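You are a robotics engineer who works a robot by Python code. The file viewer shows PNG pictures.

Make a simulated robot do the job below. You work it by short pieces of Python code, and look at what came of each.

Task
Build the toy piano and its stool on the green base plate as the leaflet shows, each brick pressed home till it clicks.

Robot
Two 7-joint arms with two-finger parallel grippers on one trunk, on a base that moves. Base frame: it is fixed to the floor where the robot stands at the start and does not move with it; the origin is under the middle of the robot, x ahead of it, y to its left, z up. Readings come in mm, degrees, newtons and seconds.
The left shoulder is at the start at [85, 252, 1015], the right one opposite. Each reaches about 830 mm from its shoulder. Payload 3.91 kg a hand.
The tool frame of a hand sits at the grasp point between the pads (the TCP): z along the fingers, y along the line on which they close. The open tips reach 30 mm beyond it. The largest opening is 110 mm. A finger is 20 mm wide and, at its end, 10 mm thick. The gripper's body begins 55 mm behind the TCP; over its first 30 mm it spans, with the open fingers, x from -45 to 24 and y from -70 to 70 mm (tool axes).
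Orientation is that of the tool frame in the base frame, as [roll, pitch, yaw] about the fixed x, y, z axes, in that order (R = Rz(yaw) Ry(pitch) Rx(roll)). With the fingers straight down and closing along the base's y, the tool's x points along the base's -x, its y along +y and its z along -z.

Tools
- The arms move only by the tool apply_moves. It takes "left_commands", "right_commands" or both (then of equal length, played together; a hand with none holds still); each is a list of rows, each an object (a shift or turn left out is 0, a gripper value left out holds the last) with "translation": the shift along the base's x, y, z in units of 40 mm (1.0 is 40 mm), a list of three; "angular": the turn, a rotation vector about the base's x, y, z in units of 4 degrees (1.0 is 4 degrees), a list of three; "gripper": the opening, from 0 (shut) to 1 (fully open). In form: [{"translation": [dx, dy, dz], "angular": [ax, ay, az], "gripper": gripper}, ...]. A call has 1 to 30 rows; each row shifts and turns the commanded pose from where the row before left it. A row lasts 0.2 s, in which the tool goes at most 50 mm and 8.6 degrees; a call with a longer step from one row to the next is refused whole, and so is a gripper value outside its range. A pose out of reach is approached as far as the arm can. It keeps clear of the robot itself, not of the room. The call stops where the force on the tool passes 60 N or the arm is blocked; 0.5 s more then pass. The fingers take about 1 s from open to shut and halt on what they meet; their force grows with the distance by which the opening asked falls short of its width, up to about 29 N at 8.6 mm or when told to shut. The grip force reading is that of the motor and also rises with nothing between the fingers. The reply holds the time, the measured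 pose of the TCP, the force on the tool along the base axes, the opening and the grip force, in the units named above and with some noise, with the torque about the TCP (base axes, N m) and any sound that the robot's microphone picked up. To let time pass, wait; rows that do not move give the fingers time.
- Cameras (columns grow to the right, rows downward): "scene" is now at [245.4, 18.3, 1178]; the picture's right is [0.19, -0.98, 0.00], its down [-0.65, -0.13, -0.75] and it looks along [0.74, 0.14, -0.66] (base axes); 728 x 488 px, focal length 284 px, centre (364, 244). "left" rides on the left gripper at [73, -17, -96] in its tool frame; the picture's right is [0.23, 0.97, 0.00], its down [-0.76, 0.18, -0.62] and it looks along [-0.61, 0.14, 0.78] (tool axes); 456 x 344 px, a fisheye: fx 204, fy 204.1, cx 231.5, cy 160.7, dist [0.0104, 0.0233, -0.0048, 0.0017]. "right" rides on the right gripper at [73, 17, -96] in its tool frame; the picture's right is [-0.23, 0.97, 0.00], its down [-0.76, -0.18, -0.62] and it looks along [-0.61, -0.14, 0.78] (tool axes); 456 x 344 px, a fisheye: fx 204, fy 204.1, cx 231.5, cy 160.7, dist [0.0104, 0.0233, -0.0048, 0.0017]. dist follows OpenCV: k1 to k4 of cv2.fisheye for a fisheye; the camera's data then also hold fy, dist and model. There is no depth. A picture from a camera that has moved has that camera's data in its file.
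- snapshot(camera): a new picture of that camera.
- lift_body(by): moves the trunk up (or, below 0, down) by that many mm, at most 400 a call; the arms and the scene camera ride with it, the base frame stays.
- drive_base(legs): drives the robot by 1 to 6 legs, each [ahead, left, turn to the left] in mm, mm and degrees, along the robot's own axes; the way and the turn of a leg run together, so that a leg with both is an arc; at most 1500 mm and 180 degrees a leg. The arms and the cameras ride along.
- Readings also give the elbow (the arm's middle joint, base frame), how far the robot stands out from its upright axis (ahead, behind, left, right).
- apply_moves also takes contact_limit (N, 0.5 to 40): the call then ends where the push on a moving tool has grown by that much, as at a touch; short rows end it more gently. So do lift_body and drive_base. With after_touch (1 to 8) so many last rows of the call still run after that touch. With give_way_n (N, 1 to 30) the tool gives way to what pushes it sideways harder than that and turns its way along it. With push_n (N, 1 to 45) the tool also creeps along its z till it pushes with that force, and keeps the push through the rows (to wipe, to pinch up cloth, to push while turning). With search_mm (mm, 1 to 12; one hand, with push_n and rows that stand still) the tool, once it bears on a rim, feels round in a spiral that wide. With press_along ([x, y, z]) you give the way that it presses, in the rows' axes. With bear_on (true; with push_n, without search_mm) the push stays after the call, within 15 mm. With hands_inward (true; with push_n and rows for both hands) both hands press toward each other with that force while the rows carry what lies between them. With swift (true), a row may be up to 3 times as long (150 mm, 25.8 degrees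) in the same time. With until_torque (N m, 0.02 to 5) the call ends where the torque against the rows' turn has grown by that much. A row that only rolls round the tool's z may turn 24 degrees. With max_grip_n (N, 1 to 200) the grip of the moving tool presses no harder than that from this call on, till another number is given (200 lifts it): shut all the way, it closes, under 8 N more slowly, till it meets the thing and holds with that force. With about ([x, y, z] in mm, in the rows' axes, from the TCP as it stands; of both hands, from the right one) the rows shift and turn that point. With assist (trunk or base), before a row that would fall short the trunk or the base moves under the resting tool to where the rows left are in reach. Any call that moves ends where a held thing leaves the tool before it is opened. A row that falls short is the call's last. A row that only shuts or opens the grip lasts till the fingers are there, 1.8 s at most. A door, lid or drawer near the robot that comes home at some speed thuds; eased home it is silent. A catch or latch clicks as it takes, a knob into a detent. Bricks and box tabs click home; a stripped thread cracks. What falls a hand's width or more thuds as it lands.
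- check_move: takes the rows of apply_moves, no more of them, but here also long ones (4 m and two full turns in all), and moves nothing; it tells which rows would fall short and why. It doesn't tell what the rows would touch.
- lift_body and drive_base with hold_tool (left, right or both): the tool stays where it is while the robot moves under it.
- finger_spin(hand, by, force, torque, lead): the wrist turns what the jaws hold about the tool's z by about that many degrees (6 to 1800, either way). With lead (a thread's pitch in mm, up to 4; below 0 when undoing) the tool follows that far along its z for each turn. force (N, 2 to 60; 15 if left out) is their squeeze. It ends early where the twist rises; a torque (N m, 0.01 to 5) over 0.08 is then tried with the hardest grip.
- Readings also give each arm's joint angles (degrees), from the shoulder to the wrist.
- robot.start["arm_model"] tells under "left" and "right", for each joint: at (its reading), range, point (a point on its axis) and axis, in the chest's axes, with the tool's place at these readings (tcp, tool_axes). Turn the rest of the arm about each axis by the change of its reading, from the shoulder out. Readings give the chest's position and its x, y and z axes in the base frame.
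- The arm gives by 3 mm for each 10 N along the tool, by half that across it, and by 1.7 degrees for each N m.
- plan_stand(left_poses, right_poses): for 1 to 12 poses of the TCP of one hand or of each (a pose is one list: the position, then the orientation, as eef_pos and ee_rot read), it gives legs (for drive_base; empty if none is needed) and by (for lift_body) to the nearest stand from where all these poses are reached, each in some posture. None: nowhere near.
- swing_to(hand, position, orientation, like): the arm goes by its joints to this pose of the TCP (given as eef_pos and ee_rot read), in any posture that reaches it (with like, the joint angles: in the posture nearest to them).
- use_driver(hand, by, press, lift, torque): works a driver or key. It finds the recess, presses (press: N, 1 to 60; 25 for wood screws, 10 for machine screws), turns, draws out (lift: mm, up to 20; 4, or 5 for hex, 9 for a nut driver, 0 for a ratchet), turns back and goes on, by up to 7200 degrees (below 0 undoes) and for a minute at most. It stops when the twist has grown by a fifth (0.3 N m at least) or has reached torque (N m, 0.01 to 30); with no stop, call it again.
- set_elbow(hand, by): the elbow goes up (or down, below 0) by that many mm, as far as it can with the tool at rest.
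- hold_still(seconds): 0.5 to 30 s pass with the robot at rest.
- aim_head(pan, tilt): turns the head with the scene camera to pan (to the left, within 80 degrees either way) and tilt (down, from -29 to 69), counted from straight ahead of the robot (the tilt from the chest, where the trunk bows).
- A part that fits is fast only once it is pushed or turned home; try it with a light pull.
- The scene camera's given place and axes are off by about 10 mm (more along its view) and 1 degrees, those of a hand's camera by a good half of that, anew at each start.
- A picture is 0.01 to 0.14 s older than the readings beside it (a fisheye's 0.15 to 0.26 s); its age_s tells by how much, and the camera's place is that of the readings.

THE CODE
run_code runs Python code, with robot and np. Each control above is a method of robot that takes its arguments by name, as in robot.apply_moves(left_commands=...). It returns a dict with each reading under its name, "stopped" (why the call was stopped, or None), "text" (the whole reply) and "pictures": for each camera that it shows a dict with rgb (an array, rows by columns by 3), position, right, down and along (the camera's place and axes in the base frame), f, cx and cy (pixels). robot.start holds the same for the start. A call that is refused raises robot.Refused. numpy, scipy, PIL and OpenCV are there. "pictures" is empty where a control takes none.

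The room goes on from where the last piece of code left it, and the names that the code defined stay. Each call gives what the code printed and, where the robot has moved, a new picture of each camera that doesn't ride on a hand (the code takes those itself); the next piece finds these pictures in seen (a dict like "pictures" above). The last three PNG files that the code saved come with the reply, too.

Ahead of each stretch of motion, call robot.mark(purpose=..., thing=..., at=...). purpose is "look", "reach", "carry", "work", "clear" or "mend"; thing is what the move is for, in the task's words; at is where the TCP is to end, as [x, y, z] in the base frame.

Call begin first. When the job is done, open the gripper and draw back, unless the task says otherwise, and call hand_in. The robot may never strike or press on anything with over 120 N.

Request:
begin()

```text
The code runs in /workdir/runs/start0.
t: 0.0
left_eef_pos: [283.1, 230.1, 1123.3]
left_ee_rot: [180.0, 0.0, -179.9]
left_force: [-0.2, -0.3, 0.2]
left_moment: [0.04, 0.01, 0.0]
left_opening: 110.0
left_grasp_force: 0.0
left_joint angles: [31.9, 132.2, 53.0, 122.9, -29.4, 96.0, -120.9]
left_elbow: [119.6, 482.4, 1256.1]
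right_eef_pos: [427.4, -70.9, 1107.4]
right_ee_rot: [179.9, 0.0, 179.9]
right_force: [-1.1, -0.2, 0.2]
right_moment: [0.05, 0.01, 0.0]
right_opening: 109.8
right_grasp_force: 0.0
right_joint angles: [148.6, 19.9, -69.0, 94.5, -62.9, 115.2, -95.0]
right_elbow: [376.1, -342.0, 1152.6]
trunk travel left (down, up): [-275.0, 239.0]
robot x, y, heading: [3.8, -0.4, 0.2]
stands out: [477.0, 319.0, 559.0, 411.0]
chest position: [68.0, -0.3, 1027.2]
chest axes: [[0.82, 0.0, -0.5723], [0.0, 1.0, 0.0], [0.5723, 0.0, 0.82]]
head pan, tilt: [11.1, 41.4]
at 0 s; pictures: scene
```

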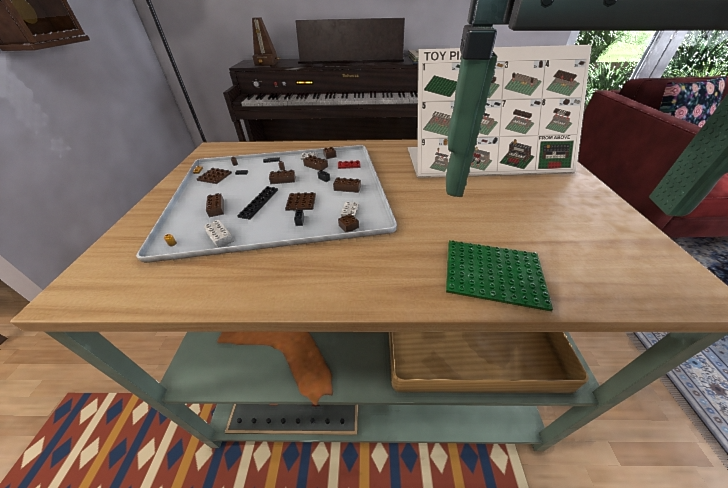

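```python
from PIL import Image
import cv2, json
print({k:(v if k not in('pictures',) else list(v.keys())) for k,v in robot.start.items() if k!='text'})
def save(p,name,scale=1,crop=None):
    im=Image.fromarray(p['rgb'] if isinstance(p,dict) else p)
    if crop: im=im.crop(crop)
    if scale!=1: im=im.resize((int(im.width*scale),int(im.height*scale)),Image.LANCZOS)
    im.save(name)
for c in ['scene','left','right']:
    r=robot.snapshot(camera=c)
    p=r['pictures'][c]
    print({k:v for k,v in p.items() if k!='rgb'})
    globals()['p_'+c]=p
    save(p,c+'.png',2)
```

```text
{'stopped': None, 't': 0.0, 'left_eef_pos': [283.1, 230.1, 1123.3], 'left_ee_rot': [180.0, 0.0, -179.9], 'left_force': [-0.2, -0.3, 0.2], 'left_moment': [0.04, 0.01, 0.0], 'left_opening': 110.0, 'left_grasp_force': 0.0, 'left_joint angles': [31.9, 132.2, 53.0, 122.9, -29.4, 96.0, -120.9], 'left_elbow': [119.6, 482.4, 1256.1], 'right_eef_pos': [427.4, -70.9, 1107.4], 'right_ee_rot': [179.9, 0.0, 179.9], 'right_force': [-1.1, -0.2, 0.2], 'right_moment': [0.05, 0.01, 0.0], 'right_opening': 109.8, 'right_grasp_force': 0.0, 'right_joint angles': [148.6, 19.9, -69.0, 94.5, -62.9, 115.2, -95.0], 'right_elbow': [376.1, -342.0, 1152.6], 'trunk travel left (down, up)': [-275.0, 239.0], 'robot x, y, heading': [3.8, -0.4, 0.2], 'stands out': [477.0, 319.0, 559.0, 411.0], 'chest position': [68.0, -0.3, 1027.2], 'chest axes': [[0.82, 0.0, -0.5723], [0.0, 1.0, 0.0], [0.5723, 0.0, 0.82]], 'head pan, tilt': [11.1, 41.4], 'pictures': ['scene', 'right', 'left'], 'arm_model': {'left': {'at': [31.88, 132.16, 53.01, 122.9, -29.38, 96.04, -120.93], 'range': [[-66.0, 170.0], [-23.0, 147.0], [-147.0, 147.0], [2.0, 144.0], [-164.0, 164.0], [-115.0, 115.0], [-172.0, 172.0]], 'point': [[20.0, 182.0, 0.0], [20.0, 252.0, 0.0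], [-15.4, 326.0, 56.9], [-92.0, 482.6, 214.3], [-62.4, 408.7, 279.3], [12.6, 230.6, 358.6], [44.1, 230.6, 313.5]], 'axis': [[0.0, -1.0, 0.0], [0.8492, 0.0, 0.5281], [0.3545, -0.7413, -0.57], [0.9138, 0.4039, 0.0431], [-0.359, 0.8528, -0.3793], [0.7031, 0.5144, 0.4909], [-0.5726, 0.0002, 0.8199]], 'slides': [False, False, False, False, False, False, False], 'tcp': [121.4, 230.5, 202.8], 'tool_axes': [[-0.8199, -0.0005, -0.5726], [-0.0003, 1.0, -0.0004], [0.5726, -0.0002, -0.8199]]}, 'right': {'at': [148.6, 19.92, -68.99, 94.46, -62.92, 115.16, -95.05], 'range': [[-66.0, 170.0], [-23.0, 147.0], [-147.0, 147.0], [2.0, 144.0], [-164.0, 164.0], [-115.0, 115.0], [-172.0, 172.0]], 'point': [[20.0, -182.0, 0.0], [20.0, -252.0, 0.0], [68.9, -286.0, 80.1], [178.8, -339.1, 280.8], [175.6, -258.6, 344.7], [138.5, -70.2, 427.0], [169.9, -70.2, 381.9]], 'axis': [[0.0, -1.0, 0.0], [0.8535, 0.0, -0.521], [0.4899, -0.3407, 0.8025], [-0.8604, -0.3371, 0.3821], [-0.178, 0.9015, 0.3944], [-0.8168, 0.0882, -0.5701], [0.5724, 0.0002, -0.82]], 'slides': [False, False, False, False, False, False, False], 'tcp': [247.2, -70.2, 271.3], 'tool_axes': [[-0.82, 0.0002, -0.5724], [0.0001, 1.0, 0.0002], [0.5724, 0.0002, -0.82]]}}}
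{'position': array([ 245.4,   18.3, 1178. ]), 'right': array([ 0.192 , -0.9814,  0.    ]), 'down': array([-0.6496, -0.1271, -0.7496]), 'along': array([ 0.7357,  0.1439, -0.6619]), 'f': 283.8, 'cx': 364.0, 'cy': 244.0, 'age_s': 0.119}
{'position': array([ 210.9,  212.5, 1218.7]), 'right': array([-0.2286,  0.9735, -0.0015]), 'down': array([0.7615, 0.1798, 0.6227]), 'along': array([ 0.6065,  0.1412, -0.7825]), 'f': 204.0, 'cx': 231.5, 'cy': 160.7, 'fy': 204.1, 'dist': array([ 0.0104,  0.0233, -0.0048,  0.0017]), 'model': 'fisheye', 'age_s': 0.256}
{'position': array([ 354.8,  -53.6, 1203.6]), 'right': array([2.271e-01, 9.739e-01, 6.000e-04]), 'down': array([ 0.7616, -0.1779,  0.6232]), 'along': array([ 0.607 , -0.1411, -0.7821]), 'f': 204.0, 'cx': 231.5, 'cy': 160.7, 'fy': 204.1, 'dist': array([ 0.0104,  0.0233, -0.0048,  0.0017]), 'model': 'fisheye', 'age_s': 0.169}
at 0 s; pictures: scene.png, left.png, right.png
```

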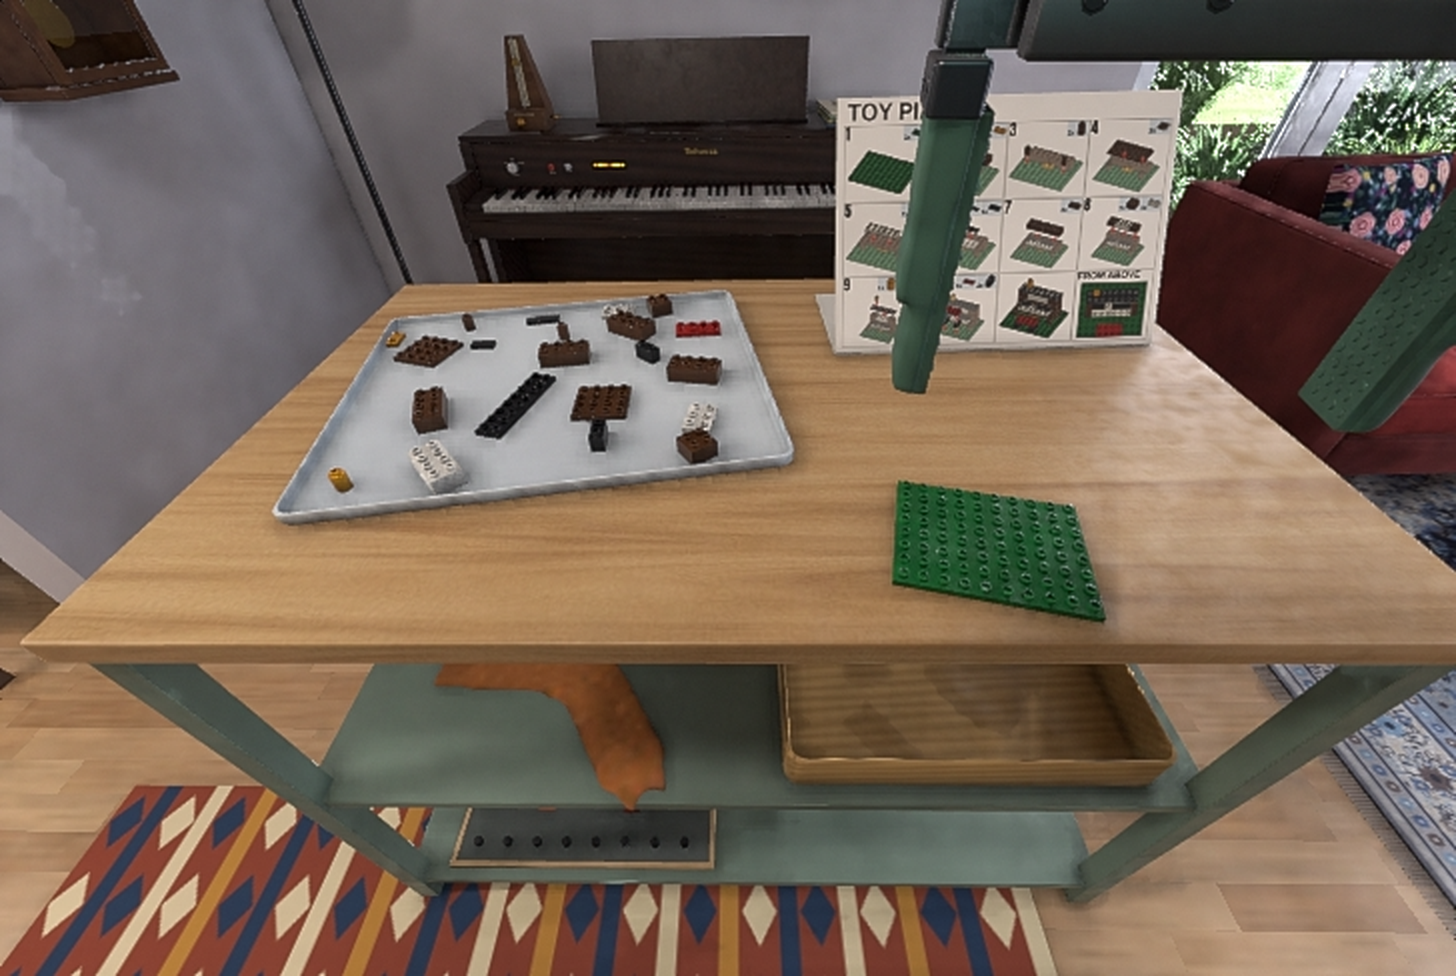

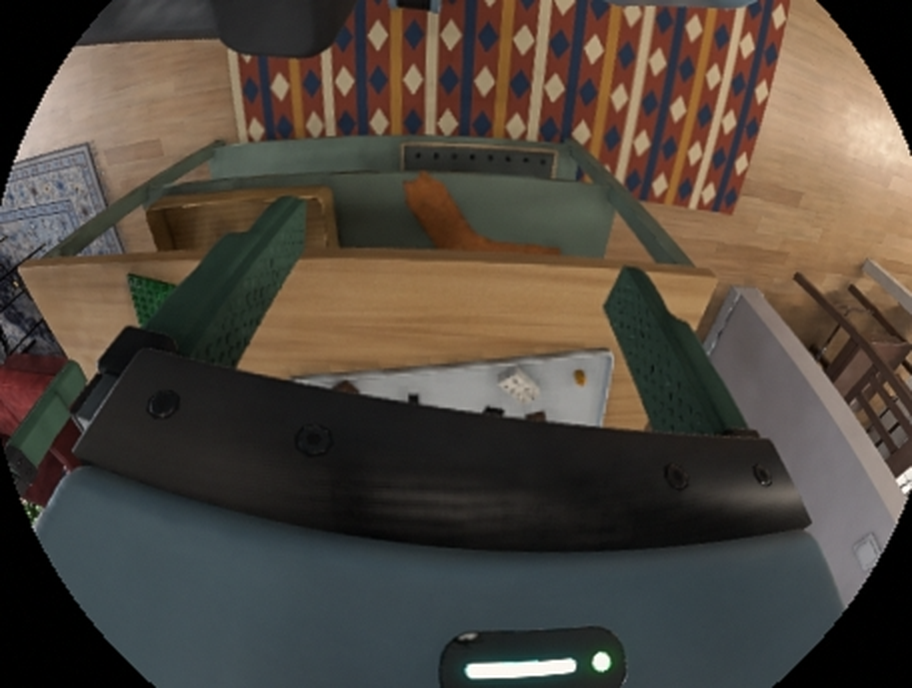

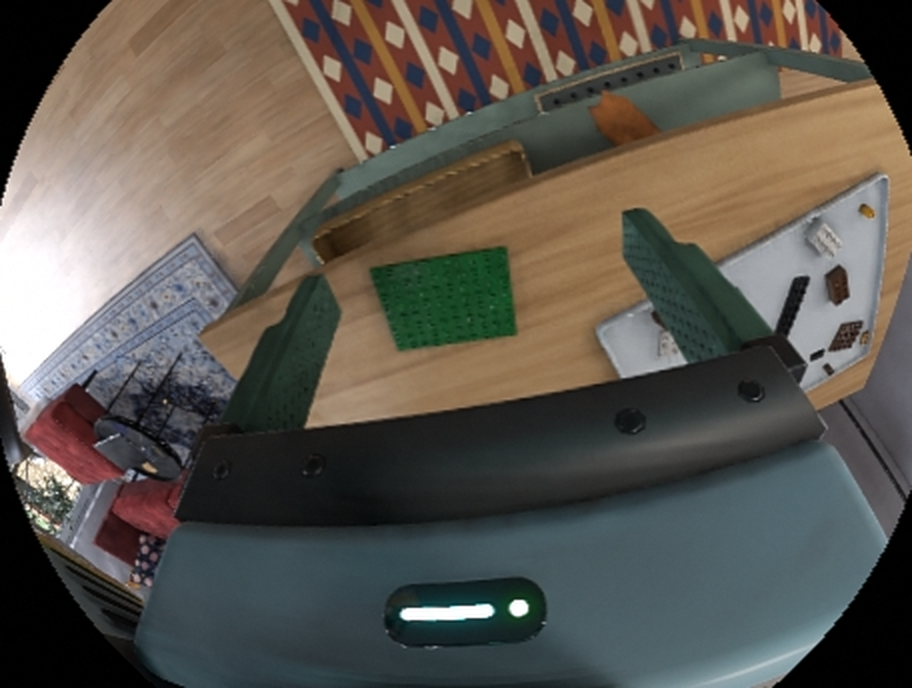

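```python
from scipy.spatial.transform import Rotation as Rot
def camR(p): return np.stack([p['right'],p['down'],p['along']],1)
def ray(p,u,v):
    x=(u-p['cx'])/p['f']; y=(v-p['cy'])/p.get('fy',p['f'])
    if p.get('model')=='fisheye':
        td=np.hypot(x,y); k=p['dist']; t=td
        for _ in range(20):
            t=t-(t*(1+k[0]*t**2+k[1]*t**4+k[2]*t**6+k[3]*t**8)-td)/(1+3*k[0]*t**2+5*k[1]*t**4+7*k[2]*t**6+9*k[3]*t**8)
        d=np.array([np.sin(t)*x/max(td,1e-9),np.sin(t)*y/max(td,1e-9),np.cos(t)])
    else:
        d=np.array([x,y,1.]); d/=np.linalg.norm(d)
    return camR(p)@d
def proj(p,P):
    P=np.asarray(P,float); q=(P-p['position'])@camR(p)
    x,y,z=q[...,0],q[...,1],q[...,2]
    if p.get('model')=='fisheye':
        r=np.hypot(x,y); t=np.arctan2(r,z); k=p['dist']
        td=t*(1+k[0]*t**2+k[1]*t**4+k[2]*t**6+k[3]*t**8); s=td/np.maximum(r,1e-9)
        return np.stack([p['cx']+p['f']*x*s,p['cy']+p['fy']*y*s],-1)
    return np.stack([p['cx']+p['f']*x/z,p['cy']+p['f']*y/z],-1)
def onz(p,u,v,z):
    d=ray(p,u,v); return p['position']+d*(z-p['position'][2])/d[2]
def tri(obs):
    A=np.zeros((3,3)); b=np.zeros(3)
    for p,u,v in obs:
        d=ray(p,u,v); M=np.eye(3)-np.outer(d,d); A+=M; b+=M@p['position']
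    X=np.linalg.solve(A,b)
    return X,[np.round(proj(p,X)-[u,v],1) for p,u,v in obs]
np.set_printoptions(precision=2,suppress=True,linewidth=200)
# plate corners
S=[(897,481),(1074,504),(1104,616),(893,582)]
Rr=[(516,334),(398,349),(371,268),(506,247)]
for s,r in zip(S,Rr):
    print(tri([(p_scene,s[0]/2,s[1]/2),(p_right,r[0]/2,r[1]/2)]))
print(tri([(p_scene,340/2,479/2),(p_right,867/2,211/2),(p_left,580/2,377/2)]))
print(tri([(p_scene,437/2,463/2),(p_right,826/2,237/2),(p_left,519/2,383/2)]))
save(p_scene,'a.png',5,(410,40,600,185))
save(p_scene,'b.png',5,(130,135,410,270))
save(p_scene,'c.png',8,(435,230,565,320))
```

```text
(array([694.18, -63.76, 811.97]), [array([-0.1,  0.1]), array([-0.1,  0.1])])
(array([ 662.82, -208.85,  836.82]), [array([-1.1, -0.4]), array([-0.7, -0.1])])
(array([ 550.97, -205.79,  825.4 ]), [array([-2.4, -1.2]), array([-1.4, -0.4])])
(array([571.85, -57.21, 804.35]), [array([-1.1, -0.8]), array([-0.9, -0.3])])
(array([602.03, 488.7 , 799.6 ]), [array([1.8, 0.7]), array([ 0.6, -0.3]), array([0.3, 0.5])])
(array([628.58, 395.31, 810.12]), [array([0.4, 2.2]), array([ 0.2, -0.3]), array([-0.1,  1.6])])
at 0 s; pictures: a.png, b.png, c.png
```

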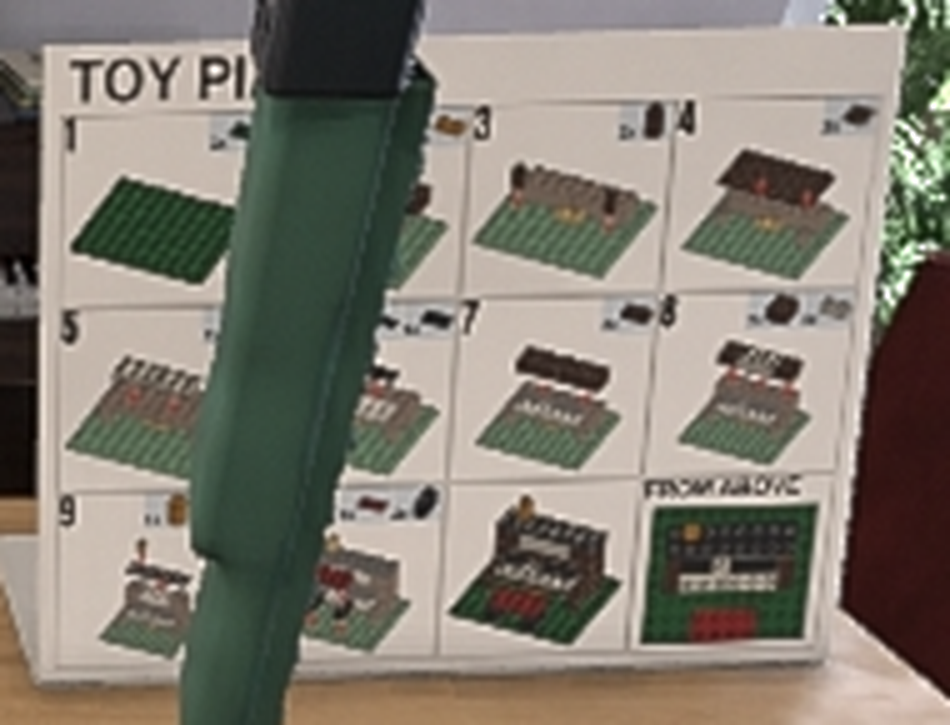

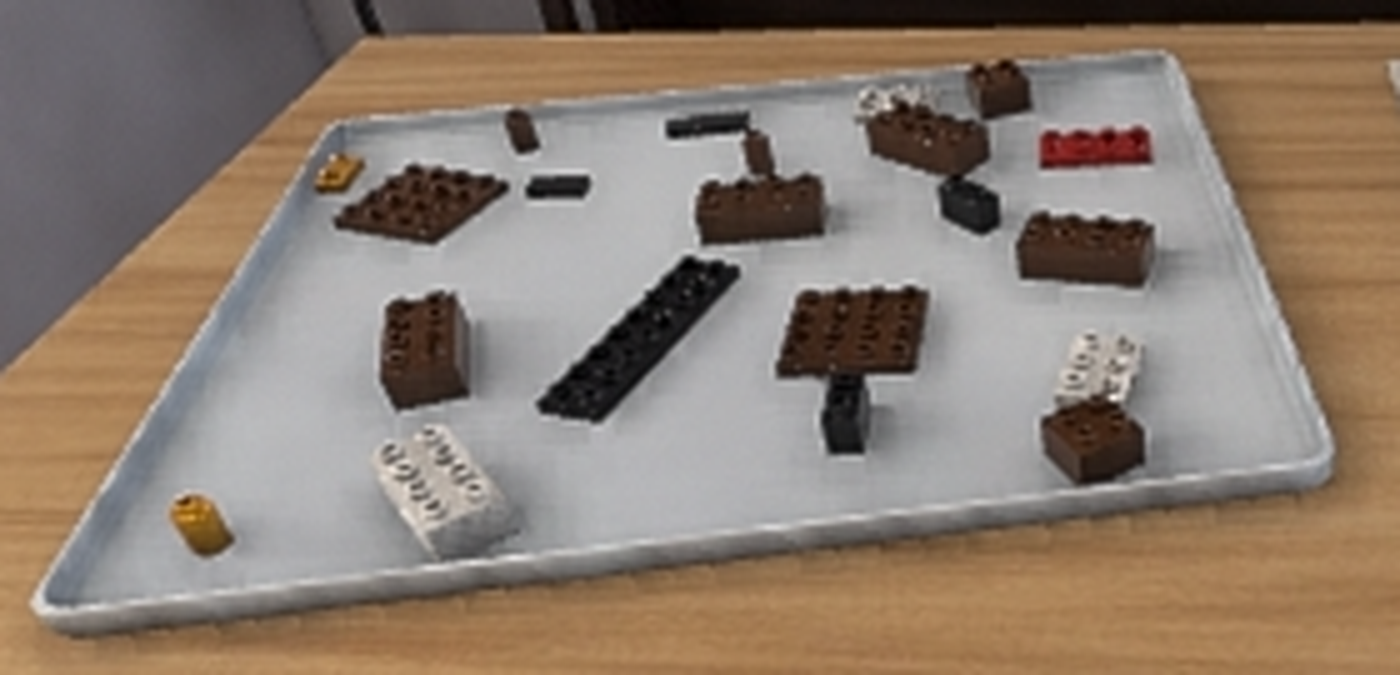

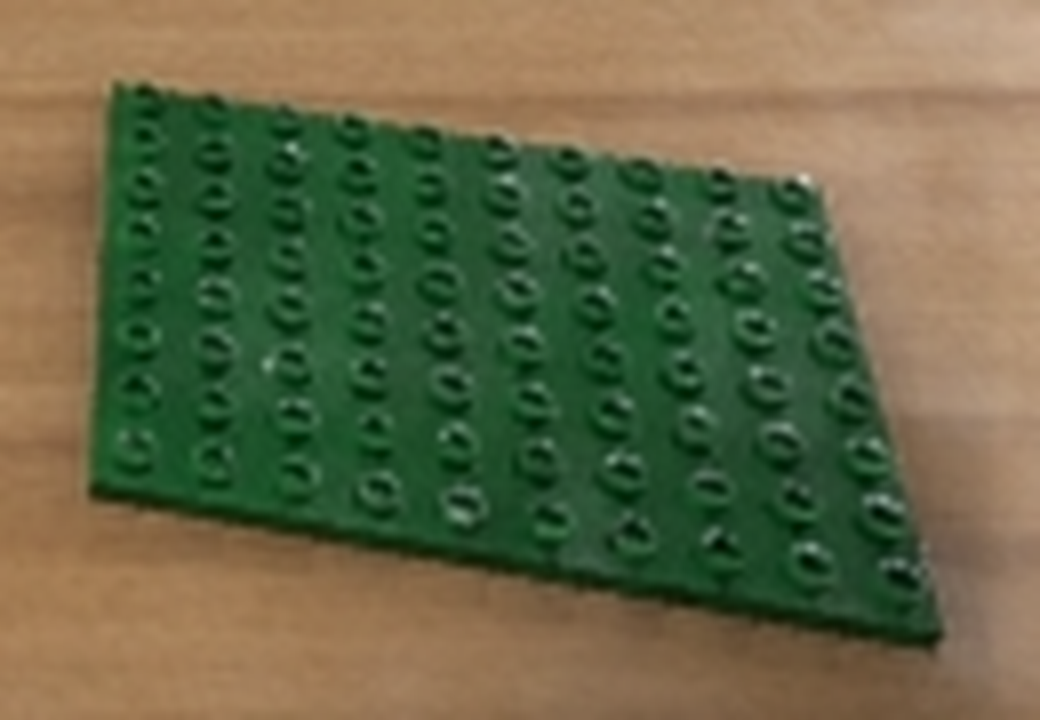

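```python
from scipy.optimize import least_squares
cs=[(435+112/8,230+82/8),(435+818/8,230+178/8),(435+942/8,230+632/8),(435+90/8,230+485/8)]
for z in (795,805,815):
    P=np.array([onz(p_scene,u-.5,v-.5,z) for u,v in cs]); print(z,P[:,:2].tolist(),np.linalg.norm(P-np.roll(P,1,0),axis=1))
Z=800
for n,(u,v) in dict(tFL=(11,322),tFR=(727,322),tBL=(203,142),tBR=(560,140),lfL=(418,176),lfR=(576,172),trFL=(137,259),trFR=(397,231),trBL=(194,159),trBR=(365,147)).items():
    print(n,onz(p_scene,u,v,Z))
# leaflet top
for (u,v),(u0,v0) in [((418.5,49),(418,176)),((591,45),(576,172))]:
    b=onz(p_scene,u0,v0,Z); d=ray(p_scene,u,v)
    for dx in (0,30,60): print(p_scene['position']+d*(b[0]+dx-p_scene['position'][0])/d[0])
print(robot.start['text'])
import inspect
print([m for m in dir(robot) if not m.startswith('_')])
```

```text
795 [[717.8234449188141, -67.87600695911468], [713.9735740921224, -238.17772880162835], [574.6300712263125, -228.34743623125192], [580.3616818476834, -59.62351243255402]] [137.71 170.35 139.69 168.82]
805 [[705.4886291245891, -65.62598066775398], [701.7392771184377, -231.4811823577216], [566.0339858157038, -221.9075553897049], [571.615946029206, -57.58895597217402]] [134.11 165.9  136.04 164.41]
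815 [[693.1538133303643, -63.37595437639328], [689.5049801447531, -224.78463591381487], [557.4379004050951, -215.46767454815785], [562.8702102107286, -55.55439951179403]] [130.52 161.45 132.4  160.01]
tFL [384.05 597.4  800.  ]
tFR [ 595.01 -480.95  800.  ]
tBL [1073.9   737.08  800.  ]
tBR [1325.45 -457.42  800.  ]
lfL [972.63   8.6  800.  ]
lfR [1081.91 -428.    800.  ]
trFL [540.57 515.19 800.  ]
trFR [719.9   39.75 800.  ]
trBL [949.95 683.61 800.  ]
trBR [1138.38  189.63  800.  ]
[ 972.63   43.82 1090.39]
[1002.63   44.87 1086.77]
[1032.63   45.92 1083.16]
[1081.91 -325.05 1093.23]
[1111.91 -337.36 1090.19]
[1141.91 -349.67 1087.15]
t: 0.0
left_eef_pos: [283.1, 230.1, 1123.3]
left_ee_rot: [180.0, 0.0, -179.9]
left_force: [-0.2, -0.3, 0.2]
left_moment: [0.04, 0.01, 0.0]
left_opening: 110.0
left_grasp_force: 0.0
left_joint angles: [31.9, 132.2, 53.0, 122.9, -29.4, 96.0, -120.9]
left_elbow: [119.6, 482.4, 1256.1]
right_eef_pos: [427.4, -70.9, 1107.4]
right_ee_rot: [179.9, 0.0, 179.9]
right_force: [-1.1, -0.2, 0.2]
right_moment: [0.05, 0.01, 0.0]
right_opening: 109.8
right_grasp_force: 0.0
right_joint angles: [148.6, 19.9, -69.0, 94.5, -62.9, 115.2, -95.0]
right_elbow: [376.1, -342.0, 1152.6]
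trunk travel left (down, up): [-275.0, 239.0]
robot x, y, heading: [3.8, -0.4, 0.2]
stands out: [477.0, 319.0, 559.0, 411.0]
chest position: [68.0, -0.3, 1027.2]
chest axes: [[0.82, 0.0, -0.5723], [0.0, 1.0, 0.0], [0.5723, 0.0, 0.82]]
head pan, tilt: [11.1, 41.4]
['Refused', 'start']
at 0 s; pictures: none, as the robot has not moved
```

```python
B0=dict(candle=(200,522,20),wbrick=(440,490,15),br24a=(420,345,15),lid=(640,340,6),pl44a=(420,205,6),pedal=(338,175,6),leg_a=(521,131,12),tile2=(558,186,5),tile3=(707,125,5),leg_b=(758,152,12),br24b=(760,208,12),pl44b=(853,333,6),blk_a=(846,412,12),wpl_a=(1098,368,6),br22a=(1093,438,12),br24c=(1085,248,12),blk_b=(968,205,12),br24d=(927,138,12),wpl_b=(897,102,6),br22b=(998,88,12),red=(1096,148,6))
pos0={}
for n,(u,v,h) in B0.items():
    pos0[n]=onz(p_scene,130+u/5-.5,135+v/5-.5,812+h); print(n,pos0[n])
L=[list(pos0[n][:2])+[835,180,0,-160] for n in ['candle','pedal','leg_a','br22b','tile3','red','br22a']]+[[620,-140,835,180,0,180],[660,-140,950,180,0,180],[660,-140,850,180,0,90]]
r=robot.plan_stand(left_poses=L); print(r['text'] if isinstance(r,dict) and 'text' in r else r)
print({k:v for k,v in r.items() if k!='text'})
```

```text
candle [573.98 455.2  832.  ]
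wbrick [613.84 382.71 827.  ]
br24a [704.98 449.98 827.  ]
lid [739.91 364.28 818.  ]
pl44a [837.21 538.51 818.  ]
pedal [859.41 602.21 818.  ]
leg_a [916.91 524.44 824.  ]
tile2 [872.48 479.22 817.  ]
tile3 [958.11 432.77 817.  ]
leg_b [918.02 382.48 824.  ]
br24b [858.17 355.46 824.  ]
pl44b [764.26 270.35 818.  ]
blk_a [697.29 247.28 824.  ]
wpl_a [758.21 152.57 818.  ]
br22a [699.62 140.6  824.  ]
br24c [850.5  180.82 824.  ]
blk_b [881.92 250.89 824.  ]
br24d [952.44 296.66 824.  ]
wpl_b [1006.96  334.23  818.  ]
br22b [1024.44  276.51  824.  ]
red [970.6  204.02 818.  ]
legs: None
by: None
{'stopped': None, 'legs': None, 'by': None, 'pictures': {}}
at 0 s; pictures: scene
```

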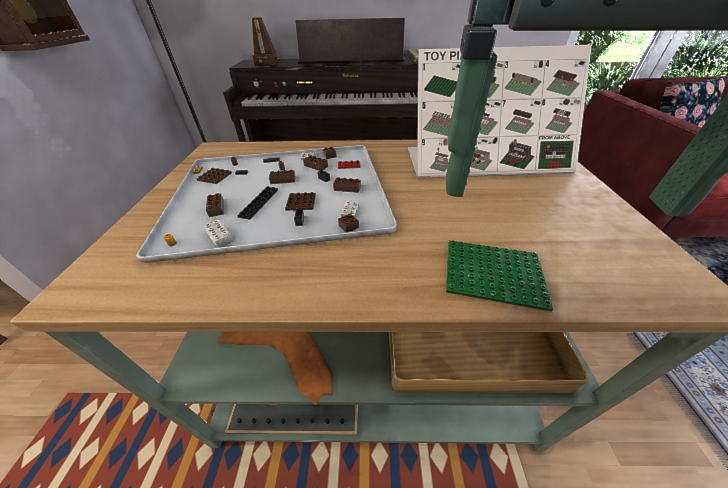

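```python
for n in ['candle','br24a','pedal','leg_a','br22b','tile3','red','br22a','br24c','br24d']:
    r=robot.plan_stand(left_poses=[list(pos0[n][:2])+[840,180,0,-170]]); print(n,r['legs'],r['by'])
for P in [[620,-140,840,180,0,180],[660,-140,850,180,0,90],[660,-140,850,180,0,-90]]:
    r=robot.plan_stand(left_poses=[P]); print(P,r['legs'],r['by'])
    r=robot.plan_stand(right_poses=[P]); print('R',P,r['legs'],r['by'])
for n in ['candle','br24a','pedal','leg_a','br22b','tile3','red','br22a','br24c','br24d']:
    r=robot.plan_stand(left_poses=[list(pos0[n][:2])+[840,180,0,-170],[660,-140,850,180,0,180]]); print(n,r['legs'],r['by'])
```

```text
candle [[0.0, 75.0, 0.0]] 0.0
br24a [[150.0, 0.0, 0.0]] 0.0
pedal [[150.0, 300.0, 0.0], [0.0, 0.0, -30.0]] 0.0
leg_a [[150.0, 300.0, 0.0], [0.0, 0.0, -60.0]] 0.0
br22b None None
tile3 [[150.0, 300.0, 0.0], [0.0, 0.0, -60.0]] 0.0
red [[225.0, -75.0, 0.0], [0.0, 0.0, -30.0]] -100.0
br22a [[150.0, 0.0, 0.0]] 0.0
br24c [[225.0, -75.0, 0.0], [0.0, 0.0, -15.0]] 0.0
br24d [[225.0, -75.0, 0.0], [0.0, 0.0, -30.0]] 0.0
[620, -140, 840, 180, 0, 180] [[150.0, -75.0, 0.0]] 0.0
R [620, -140, 840, 180, 0, 180] [[75.0, 0.0, 0.0]] 0.0
[660, -140, 850, 180, 0, 90] [[150.0, -150.0, 0.0]] 0.0
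R [660, -140, 850, 180, 0, 90] [[75.0, 0.0, 0.0]] 0.0
[660, -140, 850, 180, 0, -90] [[150.0, -150.0, 0.0]] 0.0
R [660, -140, 850, 180, 0, -90] [[75.0, 0.0, 0.0]] 0.0
candle [[150.0, -150.0, 0.0]] 0.0
br24a [[225.0, -75.0, 0.0]] 0.0
pedal [[150.0, 225.0, 0.0], [0.0, 0.0, -60.0]] 0.0
leg_a [[150.0, 225.0, 0.0], [0.0, 0.0, -60.0]] 0.0
br22b None None
tile3 [[150.0, 225.0, 0.0], [0.0, 0.0, -60.0]] 0.0
red [[225.0, -75.0, 0.0], [0.0, 0.0, -30.0]] 0.0
br22a [[150.0, -150.0, 0.0]] 0.0
br24c [[225.0, -75.0, 0.0], [0.0, 0.0, -15.0]] 0.0
br24d [[225.0, -75.0, 0.0], [0.0, 0.0, -30.0]] 0.0
at 0 s; pictures: scene
```

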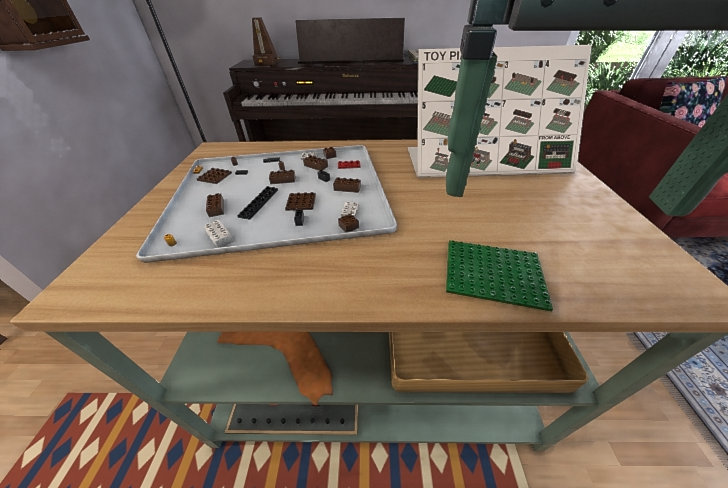

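```python
AM=robot.start['arm_model']
def R_of(rpy): return Rot.from_euler('xyz',rpy,degrees=True).as_matrix()
def rpy_of(R): return Rot.from_matrix(R).as_euler('xyz',degrees=True)
def fk(hand,q,full=False):
    m=AM[hand]; R=np.eye(3); t=np.zeros(3); pts=[]
    for i in range(7):
        a=np.array(m['axis'][i]); a=a/np.linalg.norm(a); p=np.array(m['point'][i])
        pts.append(R@p+t)
        Ri=Rot.from_rotvec(a*np.radians(q[i]-m['at'][i])).as_matrix()
        t=R@(p-Ri@p)+t; R=R@Ri
    P=R@np.array(m['tcp'])+t; RT=R@np.array(m['tool_axes']).T
    return (P,RT,pts) if full else (P,RT)
st=robot.start
C=np.array(st['chest axes']).T; c0=np.array(st['chest position'])
P,RT=fk('left',st['left_joint angles']); print(C@P+c0,rpy_of(C@RT))
cur=np.array(st['left_eef_pos'])
for ang in (-40,0,30,50,70):
  for d in (560,600,620):
    T=np.array([89+d*np.cos(np.radians(ang)),252+d*np.sin(np.radians(ang)),840])
    r=robot.check_move(left_commands=[dict(translation=list((T-cur)/40),angular=[0,0,ang/4])])
    print(ang,d,r['text'][:400].replace('\n',' | '))
```

```text
[ 283.71  230.06 1124.05] [ 179.99    0.07 -179.94]
-40 560 left hand would fall short: row 1 (row 1: the arm would meet the robot's body; short by 487.0 mm and 39.0 degrees; another posture of the arm reaches the last pose; with assist the robot looks for a place from which the rows are in reach)
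-40 600 left hand would fall short: row 1 (row 1: the arm would meet the robot's body; short by 520.0 mm and 39.0 degrees; no clear posture reaches the last pose from here; it does with the base 100.0 mm ahead and 0.0 to the left; it does with the tool turned by [1.0, -15.0, 0.0] degrees about the base axes; with assist the robot looks for a place from which the rows are in reach)
-40 620 left hand would fall short: row 1 (row 1: the arm would meet the robot's body; short by 536.0 mm and 39.0 degrees; no clear posture reaches the last pose from here; it does with the base 100.0 mm ahead and 0.0 to the left; it does with the tool turned by [-10.0, -11.0, 0.0] degrees about the base axes; with assist the robot looks for a place from which the rows are in reach)
0 560 left hand would fall short: row 1 (row 1: joint 2 at its end (1 is at the shoulder); short by 6.0 mm and 0.0 degrees; another posture of the arm reaches the last pose; with assist the robot looks for a place from which the rows are in reach)
0 600 left hand would fall short: row 1 (row 1: joint 2 at its end (1 is at the shoulder); short by 57.0 mm and 0.0 degrees; another posture of the arm reaches the last pose; with assist the robot looks for a place from which the rows are in reach)
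0 620 left hand would fall short: row 1 (row 1: joint 2 at its end (1 is at the shoulder); short by 83.0 mm and 0.0 degrees; another posture of the arm reaches the last pose; with assist the robot looks for a place from which the rows are in reach)
30 560 every row is in reach
30 600 every row is in reach
30 620 every row is in reach
50 560 every row is in reach
50 600 every row is in reach
50 620 every row is in reach
70 560 every row is in reach
70 600 every row is in reach
70 620 every row is in reach
at 0 s; pictures: scene
```

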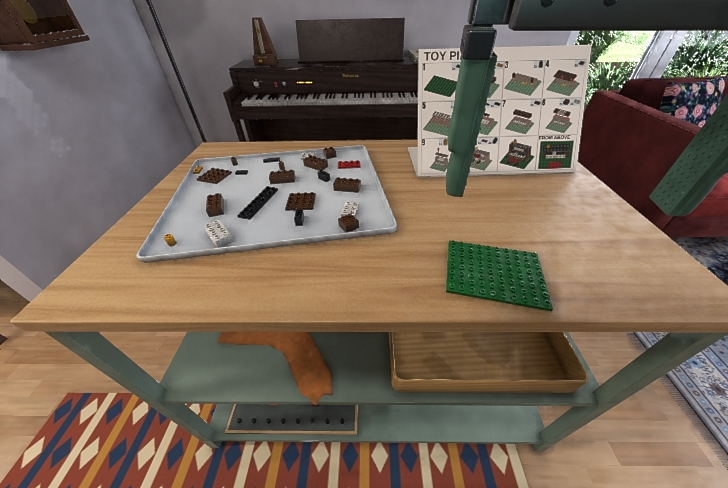

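```python
nT=np.array([0.981,0.192]); tT=np.array([-0.192,0.981]); eT=483.6
import time
t0=time.time()
for s in (-300,-100,100,300):
  for d in (450,500,540,570):
    P=nT*(eT+d)+tT*s
    r=robot.plan_stand(left_poses=[list(P)+[840,180,0,-170]])
    if r['legs']:
        l=np.array(r['legs']).sum(0); c=np.array([3.8,-0.4])+l[:2]
        print(s,d,r['legs'],r['by'],'gap',round(eT-nT@c))
    else: print(s,d,r['legs'])
print(time.time()-t0)
save(p_left,'a.png',4,(60,0,420,140))
```

```text
-300 450 [[225.0, -75.0, 0.0], [0.0, 0.0, -60.0]] 0.0 gap 274
-300 500 [[225.0, -150.0, 0.0], [0.0, 0.0, -60.0]] 0.0 gap 288
-300 540 [[825.0, -825.0, 0.0]] 0.0 gap -171
-300 570 [[825.0, -825.0, 0.0]] 0.0 gap -171
-100 450 [[225.0, -75.0, 0.0], [0.0, 0.0, -30.0]] 0.0 gap 274
-100 500 [[225.0, -75.0, 0.0], [0.0, 0.0, -60.0]] 0.0 gap 274
-100 540 [[225.0, -75.0, 0.0], [0.0, 0.0, -60.0]] 0.0 gap 274
-100 570 [[225.0, -75.0, 0.0], [0.0, 0.0, -60.0]] 0.0 gap 274
100 450 [[225.0, -75.0, 0.0], [0.0, 0.0, -30.0]] 0.0 gap 274
100 500 [[225.0, -75.0, 0.0], [0.0, 0.0, -30.0]] 0.0 gap 274
100 540 [[225.0, -75.0, 0.0], [0.0, 0.0, -30.0]] 0.0 gap 274
100 570 [[150.0, 225.0, 0.0], [0.0, 0.0, -60.0]] 0.0 gap 290
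300 450 [[150.0, 225.0, 0.0], [0.0, 0.0, -30.0]] 0.0 gap 290
300 500 [[150.0, 300.0, 0.0], [0.0, 0.0, -60.0]] 0.0 gap 275
300 540 [[150.0, 300.0, 0.0], [0.0, 0.0, -60.0]] 0.0 gap 275
300 570 [[150.0, 300.0, 0.0], [0.0, 0.0, -60.0]] 0.0 gap 275
12.374706983566284
at 0 s; pictures: scene, a.png
```

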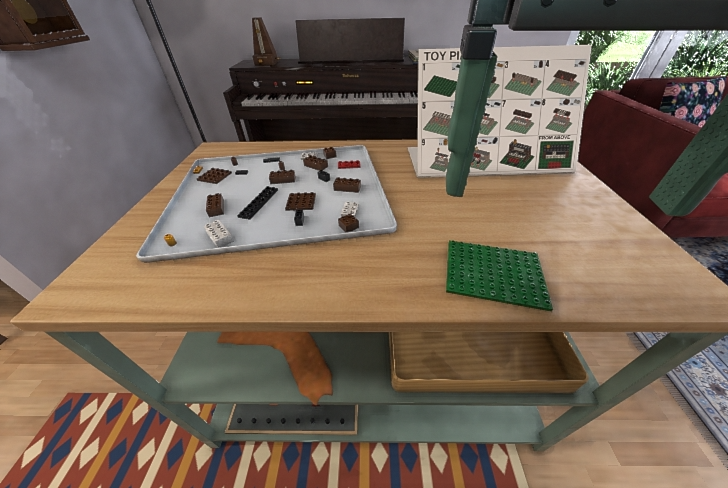

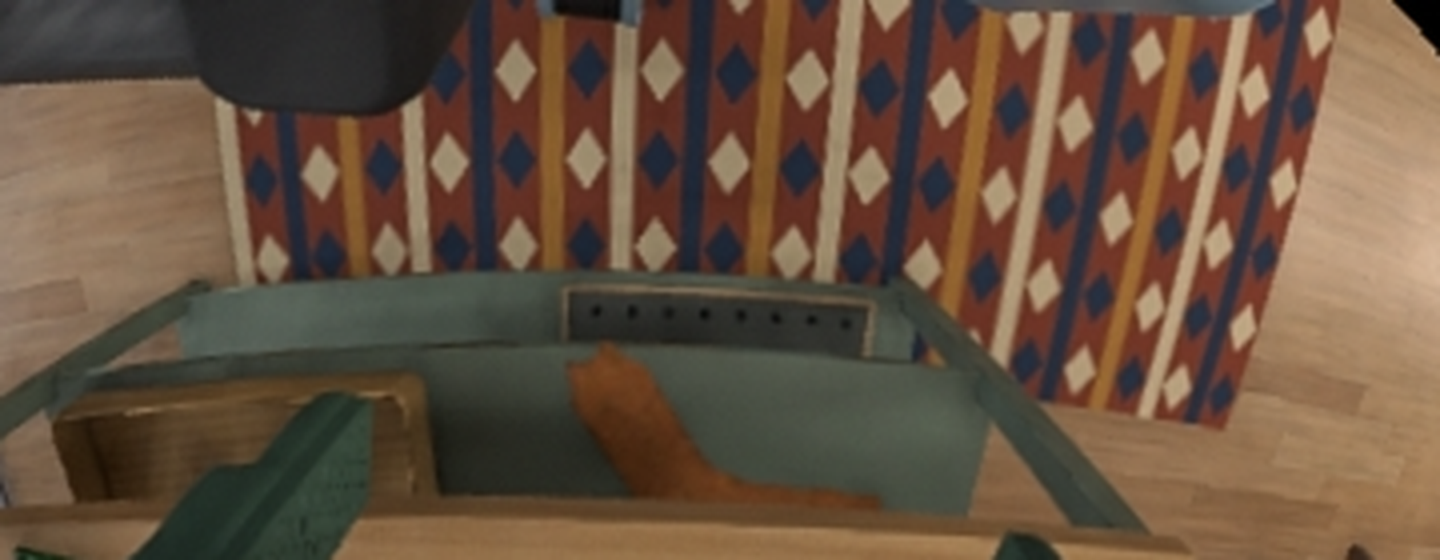

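```python
def Rz(a): return Rot.from_euler('z',a,degrees=True).as_matrix()
def Rdown(phi,pitch=0): # phi: heading along which the hand camera looks; pitch: fingers swung forward
    return Rz(phi)@Rot.from_euler('y',-pitch,degrees=True).as_matrix()@R_of([180,0,180])
def long_rows(P0,R0,wps):
    rows=[]
    for P,R in wps:
        rows.append(dict(translation=list((np.array(P)-P0)/40),angular=list(Rot.from_matrix(R@R0.T).as_rotvec(degrees=True)/4))); P0=np.array(P,float); R0=R
    return rows
def test(c,h,wps):
    T=Rz(-h+0.2)
    w=[(T@(np.array(P,float)-[c[0],c[1],0])+[3.8,-.4,0],T@R) for P,R in wps]
    return robot.check_move(left_commands=long_rows(np.array(st['left_eef_pos']),R_of(st['left_ee_rot']),w))['text'][:230].replace('\n',' | ')
for c,h in [((186,135),-58),((180,165),-62)]:
    print(c,h,eT-nT@np.array(c))
    pl=([640,-140,950],Rdown(0))
    print('leaf',test(c,h,[pl,([960,-170,1000],Rdown(0,65))]))
    print('plate',test(c,h,[pl,([680,-200,850],Rdown(0)),([680,-200,850],Rdown(90)),([580,-140,850],Rdown(90)),([580,-140,850],Rdown(170))]))
    for n in ['candle','pedal','leg_a','br22b','wpl_b','red','br22a']:
        print(n,test(c,h,[pl,(list(pos0[n][:2])+[930],Rdown(110)),(list(pos0[n][:2])+[845],Rdown(110)),(list(pos0[n][:2])+[930],Rdown(110)),pl]))
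```

```text
(186, 135) -58 275.21400000000006
leaf every row is in reach
plate every row is in reach
candle left hand would fall short: row 2, 3, 4, 5 (row 2: joint 4 at its end (1 is at the shoulder); short by 401.0 mm and 74.0 degrees; another posture of the arm reaches the last pose; with assist the robot looks for a place from which
pedal every row is in reach
leg_a every row is in reach
br22b every row is in reach
wpl_b every row is in reach
red every row is in reach
br22a every row is in reach
(180, 165) -62 275.34000000000003
leaf every row is in reach
plate every row is in reach
candle left hand would fall short: row 2, 3, 4, 5 (row 2: joint 4 at its end (1 is at the shoulder); short by 388.0 mm and 71.0 degrees; another posture of the arm reaches the last pose; with assist the robot looks for a place from which
pedal every row is in reach
leg_a every row is in reach
br22b every row is in reach
wpl_b every row is in reach
red every row is in reach
br22a every row is in reach
at 0 s; pictures: scene
```

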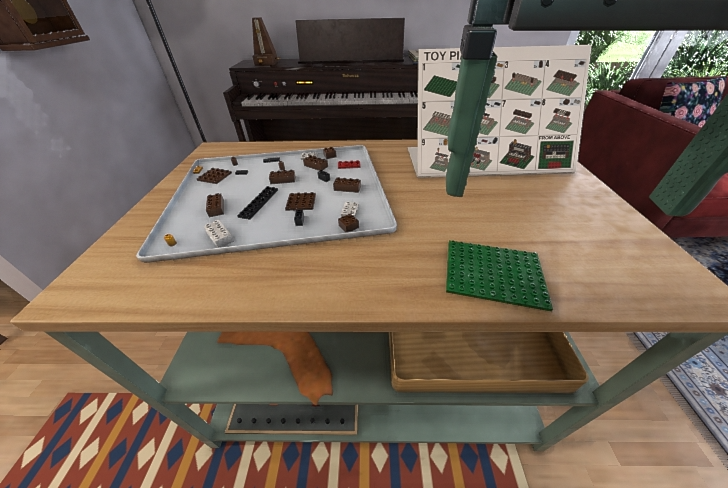

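```python
def snap(cam,n=4):
    ps=[robot.snapshot(camera=cam) for _ in range(n)]
    p=dict(ps[-1]['pictures'][cam])
    p['rgb']=np.clip(np.mean([r['pictures'][cam]['rgb'].astype(float) for r in ps],0)+.5,0,255).astype(np.uint8)
    p['r']={k:v for k,v in ps[-1].items() if k not in('pictures','text')}
    p['rs']=[{k:v for k,v in r.items() if k not in('pictures','text')} for r in ps]
    return p
s0=snap('scene',8); r0=snap('right',4); l0=snap('left',4)
print([r['left_eef_pos'] for r in l0['rs']], [r['t'] for r in l0['rs']])
th=np.radians(-58.2); V=np.array([[np.sin(th)/th,-(1-np.cos(th))/th],[(1-np.cos(th))/th,np.sin(th)/th]])
D=Rz(-0.2)[:2,:2]@np.array([186-3.8,135+.4]); tw=np.linalg.solve(V,D); print(tw)
robot.mark(purpose='reach',thing='the table with the bricks and the green base plate',at=[529,20,1123])
r=robot.drive_base(legs=[[float(tw[0]),float(tw[1]),-58.2]]); print(r['text'])
robot.mark(purpose='look',thing='the green base plate, the leaflet and the bricks',at=r['left_eef_pos'])
r=robot.aim_head(pan=58,tilt=42); print(r['text'])
```

```text
Traceback (most recent call last):
  File "code9", line 10, in <module>
    print([r['left_eef_pos'] for r in l0['rs']], [r['t'] for r in l0['rs']])
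           ~^^^^^^^^^^^^^^^^
KeyError: 'left_eef_pos'
at 0 s; pictures: none, as the robot has not moved
```

```python
print(l0['rs'][0])
th=np.radians(-58.2); V=np.array([[np.sin(th)/th,-(1-np.cos(th))/th],[(1-np.cos(th))/th,np.sin(th)/th]])
D=Rz(-0.2)[:2,:2]@np.array([186-3.8,135+.4]); tw=np.linalg.solve(V,D); print(tw)
robot.mark(purpose='reach',thing='the table with the bricks and the green base plate',at=[529,20,1123])
r=robot.drive_base(legs=[[float(tw[0]),float(tw[1]),-58.2]]); print(r['text'])
robot.mark(purpose='look',thing='the green base plate, the leaflet and the bricks',at=r['left_eef_pos'])
r=robot.aim_head(pan=58,tilt=42); print(r['text'])
```

```text
{'stopped': None, 'taken': ''}
[ 98.24 215.75]
t: 3.2
left_eef_pos: [528.5, 11.3, 1123.4]
left_ee_rot: [180.0, -0.1, 121.2]
left_force: [0.2, 0.1, 0.6]
left_moment: [0.0, 0.0, 0.02]
left_opening: 110.0
left_grasp_force: 0.3
left_joint angles: [31.9, 132.2, 53.0, 122.9, -29.4, 96.0, -120.9]
left_elbow: [657.5, 284.0, 1253.6]
right_eef_pos: [344.2, -266.0, 1106.3]
right_ee_rot: [180.0, 0.0, 121.0]
right_force: [-0.1, 0.4, 0.0]
right_moment: [0.0, 0.02, -0.02]
right_opening: 109.8
right_grasp_force: 0.0
right_joint angles: [148.6, 19.9, -69.0, 94.5, -62.9, 115.2, -95.0]
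right_elbow: [87.9, -362.0, 1157.0]
trunk travel left (down, up): [-275.0, 239.0]
robot x, y, heading: [185.0, 135.8, -59.2]
stands out: [476.0, 319.0, 559.0, 411.0]
chest position: [220.1, 77.2, 1025.8]
chest axes: [[0.4232, -0.7026, -0.5721], [0.8566, 0.5159, 0.0001], [0.2951, -0.4901, 0.8202]]
head pan, tilt: [11.1, 41.4]
t: 5.1
left_eef_pos: [529.0, 11.1, 1123.3]
left_ee_rot: [180.0, -0.1, 121.2]
left_force: [0.1, -0.2, -0.3]
left_moment: [-0.03, 0.0, -0.03]
left_opening: 110.0
left_grasp_force: 0.1
left_joint angles: [31.9, 132.2, 53.0, 122.9, -29.4, 96.0, -120.9]
left_elbow: [657.5, 284.0, 1253.6]
right_eef_pos: [344.6, -266.1, 1106.2]
right_ee_rot: [180.0, 0.0, 121.0]
right_force: [0.5, 0.4, 0.0]
right_moment: [-0.01, 0.04, -0.03]
right_opening: 109.8
right_grasp_force: 0.1
right_joint angles: [148.6, 19.9, -69.0, 94.5, -62.9, 115.2, -95.0]
right_elbow: [87.9, -362.0, 1157.0]
trunk travel left (down, up): [-275.0, 239.0]
robot x, y, heading: [185.2, 135.9, -59.3]
stands out: [477.0, 319.0, 559.0, 411.0]
chest position: [220.5, 77.1, 1025.8]
chest axes: [[0.4228, -0.7026, -0.5723], [0.8568, 0.5156, 0.0], [0.2951, -0.4904, 0.82]]
head pan, tilt: [57.9, 42.0]
at 5 s; pictures: scene
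```

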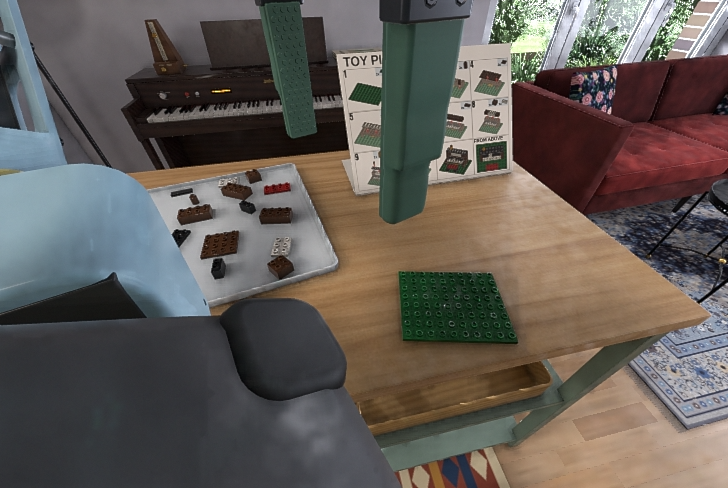

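```python
last=r
s1=snap('scene',8); print({k:v for k,v in s1.items() if k not in('rgb','r','rs')})
LF=[]
for a,b in [((418.5,49),(336,54)),((591,45),(511,43)),((576,172),(511,172)),((418,176),(354,195))]:
    X,e=tri([(s0,a[0]-.5,a[1]-.5),(s1,b[0]-.5,b[1]-.5)]); print(X,e); LF.append(X)
for a,b in zip(cs,[(399.5,271),(492,272.5),(517.5,341),(402.5,339)]):
    print(tri([(s0,a[0]-.5,a[1]-.5),(s1,b[0]-.5,b[1]-.5)]))
save(s1,'a.png',5,(325,35,525,205))
save(s1,'b.png',8,(390,260,525,350))
save(s1,'c.png',6,(140,155,345,310))
```

```text
{'position': array([ 358.3,    3.2, 1177.1]), 'right': array([-0.02, -1.  ,  0.  ]), 'down': array([-0.67,  0.01, -0.74]), 'along': array([ 0.74, -0.01, -0.67]), 'f': 283.8, 'cx': 364.0, 'cy': 244.0, 'age_s': 0.108}
[1289.33   60.46 1048.98] [array([-1.5,  1.7]), array([ 1.3, -2. ])]
[1567.86 -528.96 1040.57] [array([1.4, 1.7]), array([-1.5, -1.7])]
[1098.28 -433.75  789.61] [array([-1.2,  1.4]), array([ 0.9, -1.4])]
[900.28  13.73 838.14] [array([-1.2,  0.1]), array([ 1.3, -0.3])]
(array([691.39, -63.27, 815.57]), [array([0. , 0.3]), array([-0.1, -0.4])])
(array([ 678.87, -218.47,  822.58]), [array([-0.5,  0.4]), array([ 0.5, -0.5])])
(array([ 559.29, -215.78,  811.89]), [array([-1. ,  0.2]), array([ 1. , -0.4])])
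(array([564.57, -54.94, 812.64]), [array([-0.7,  0.1]), array([ 0.7, -0.2])])
at 5 s; pictures: a.png, b.png, c.png
```

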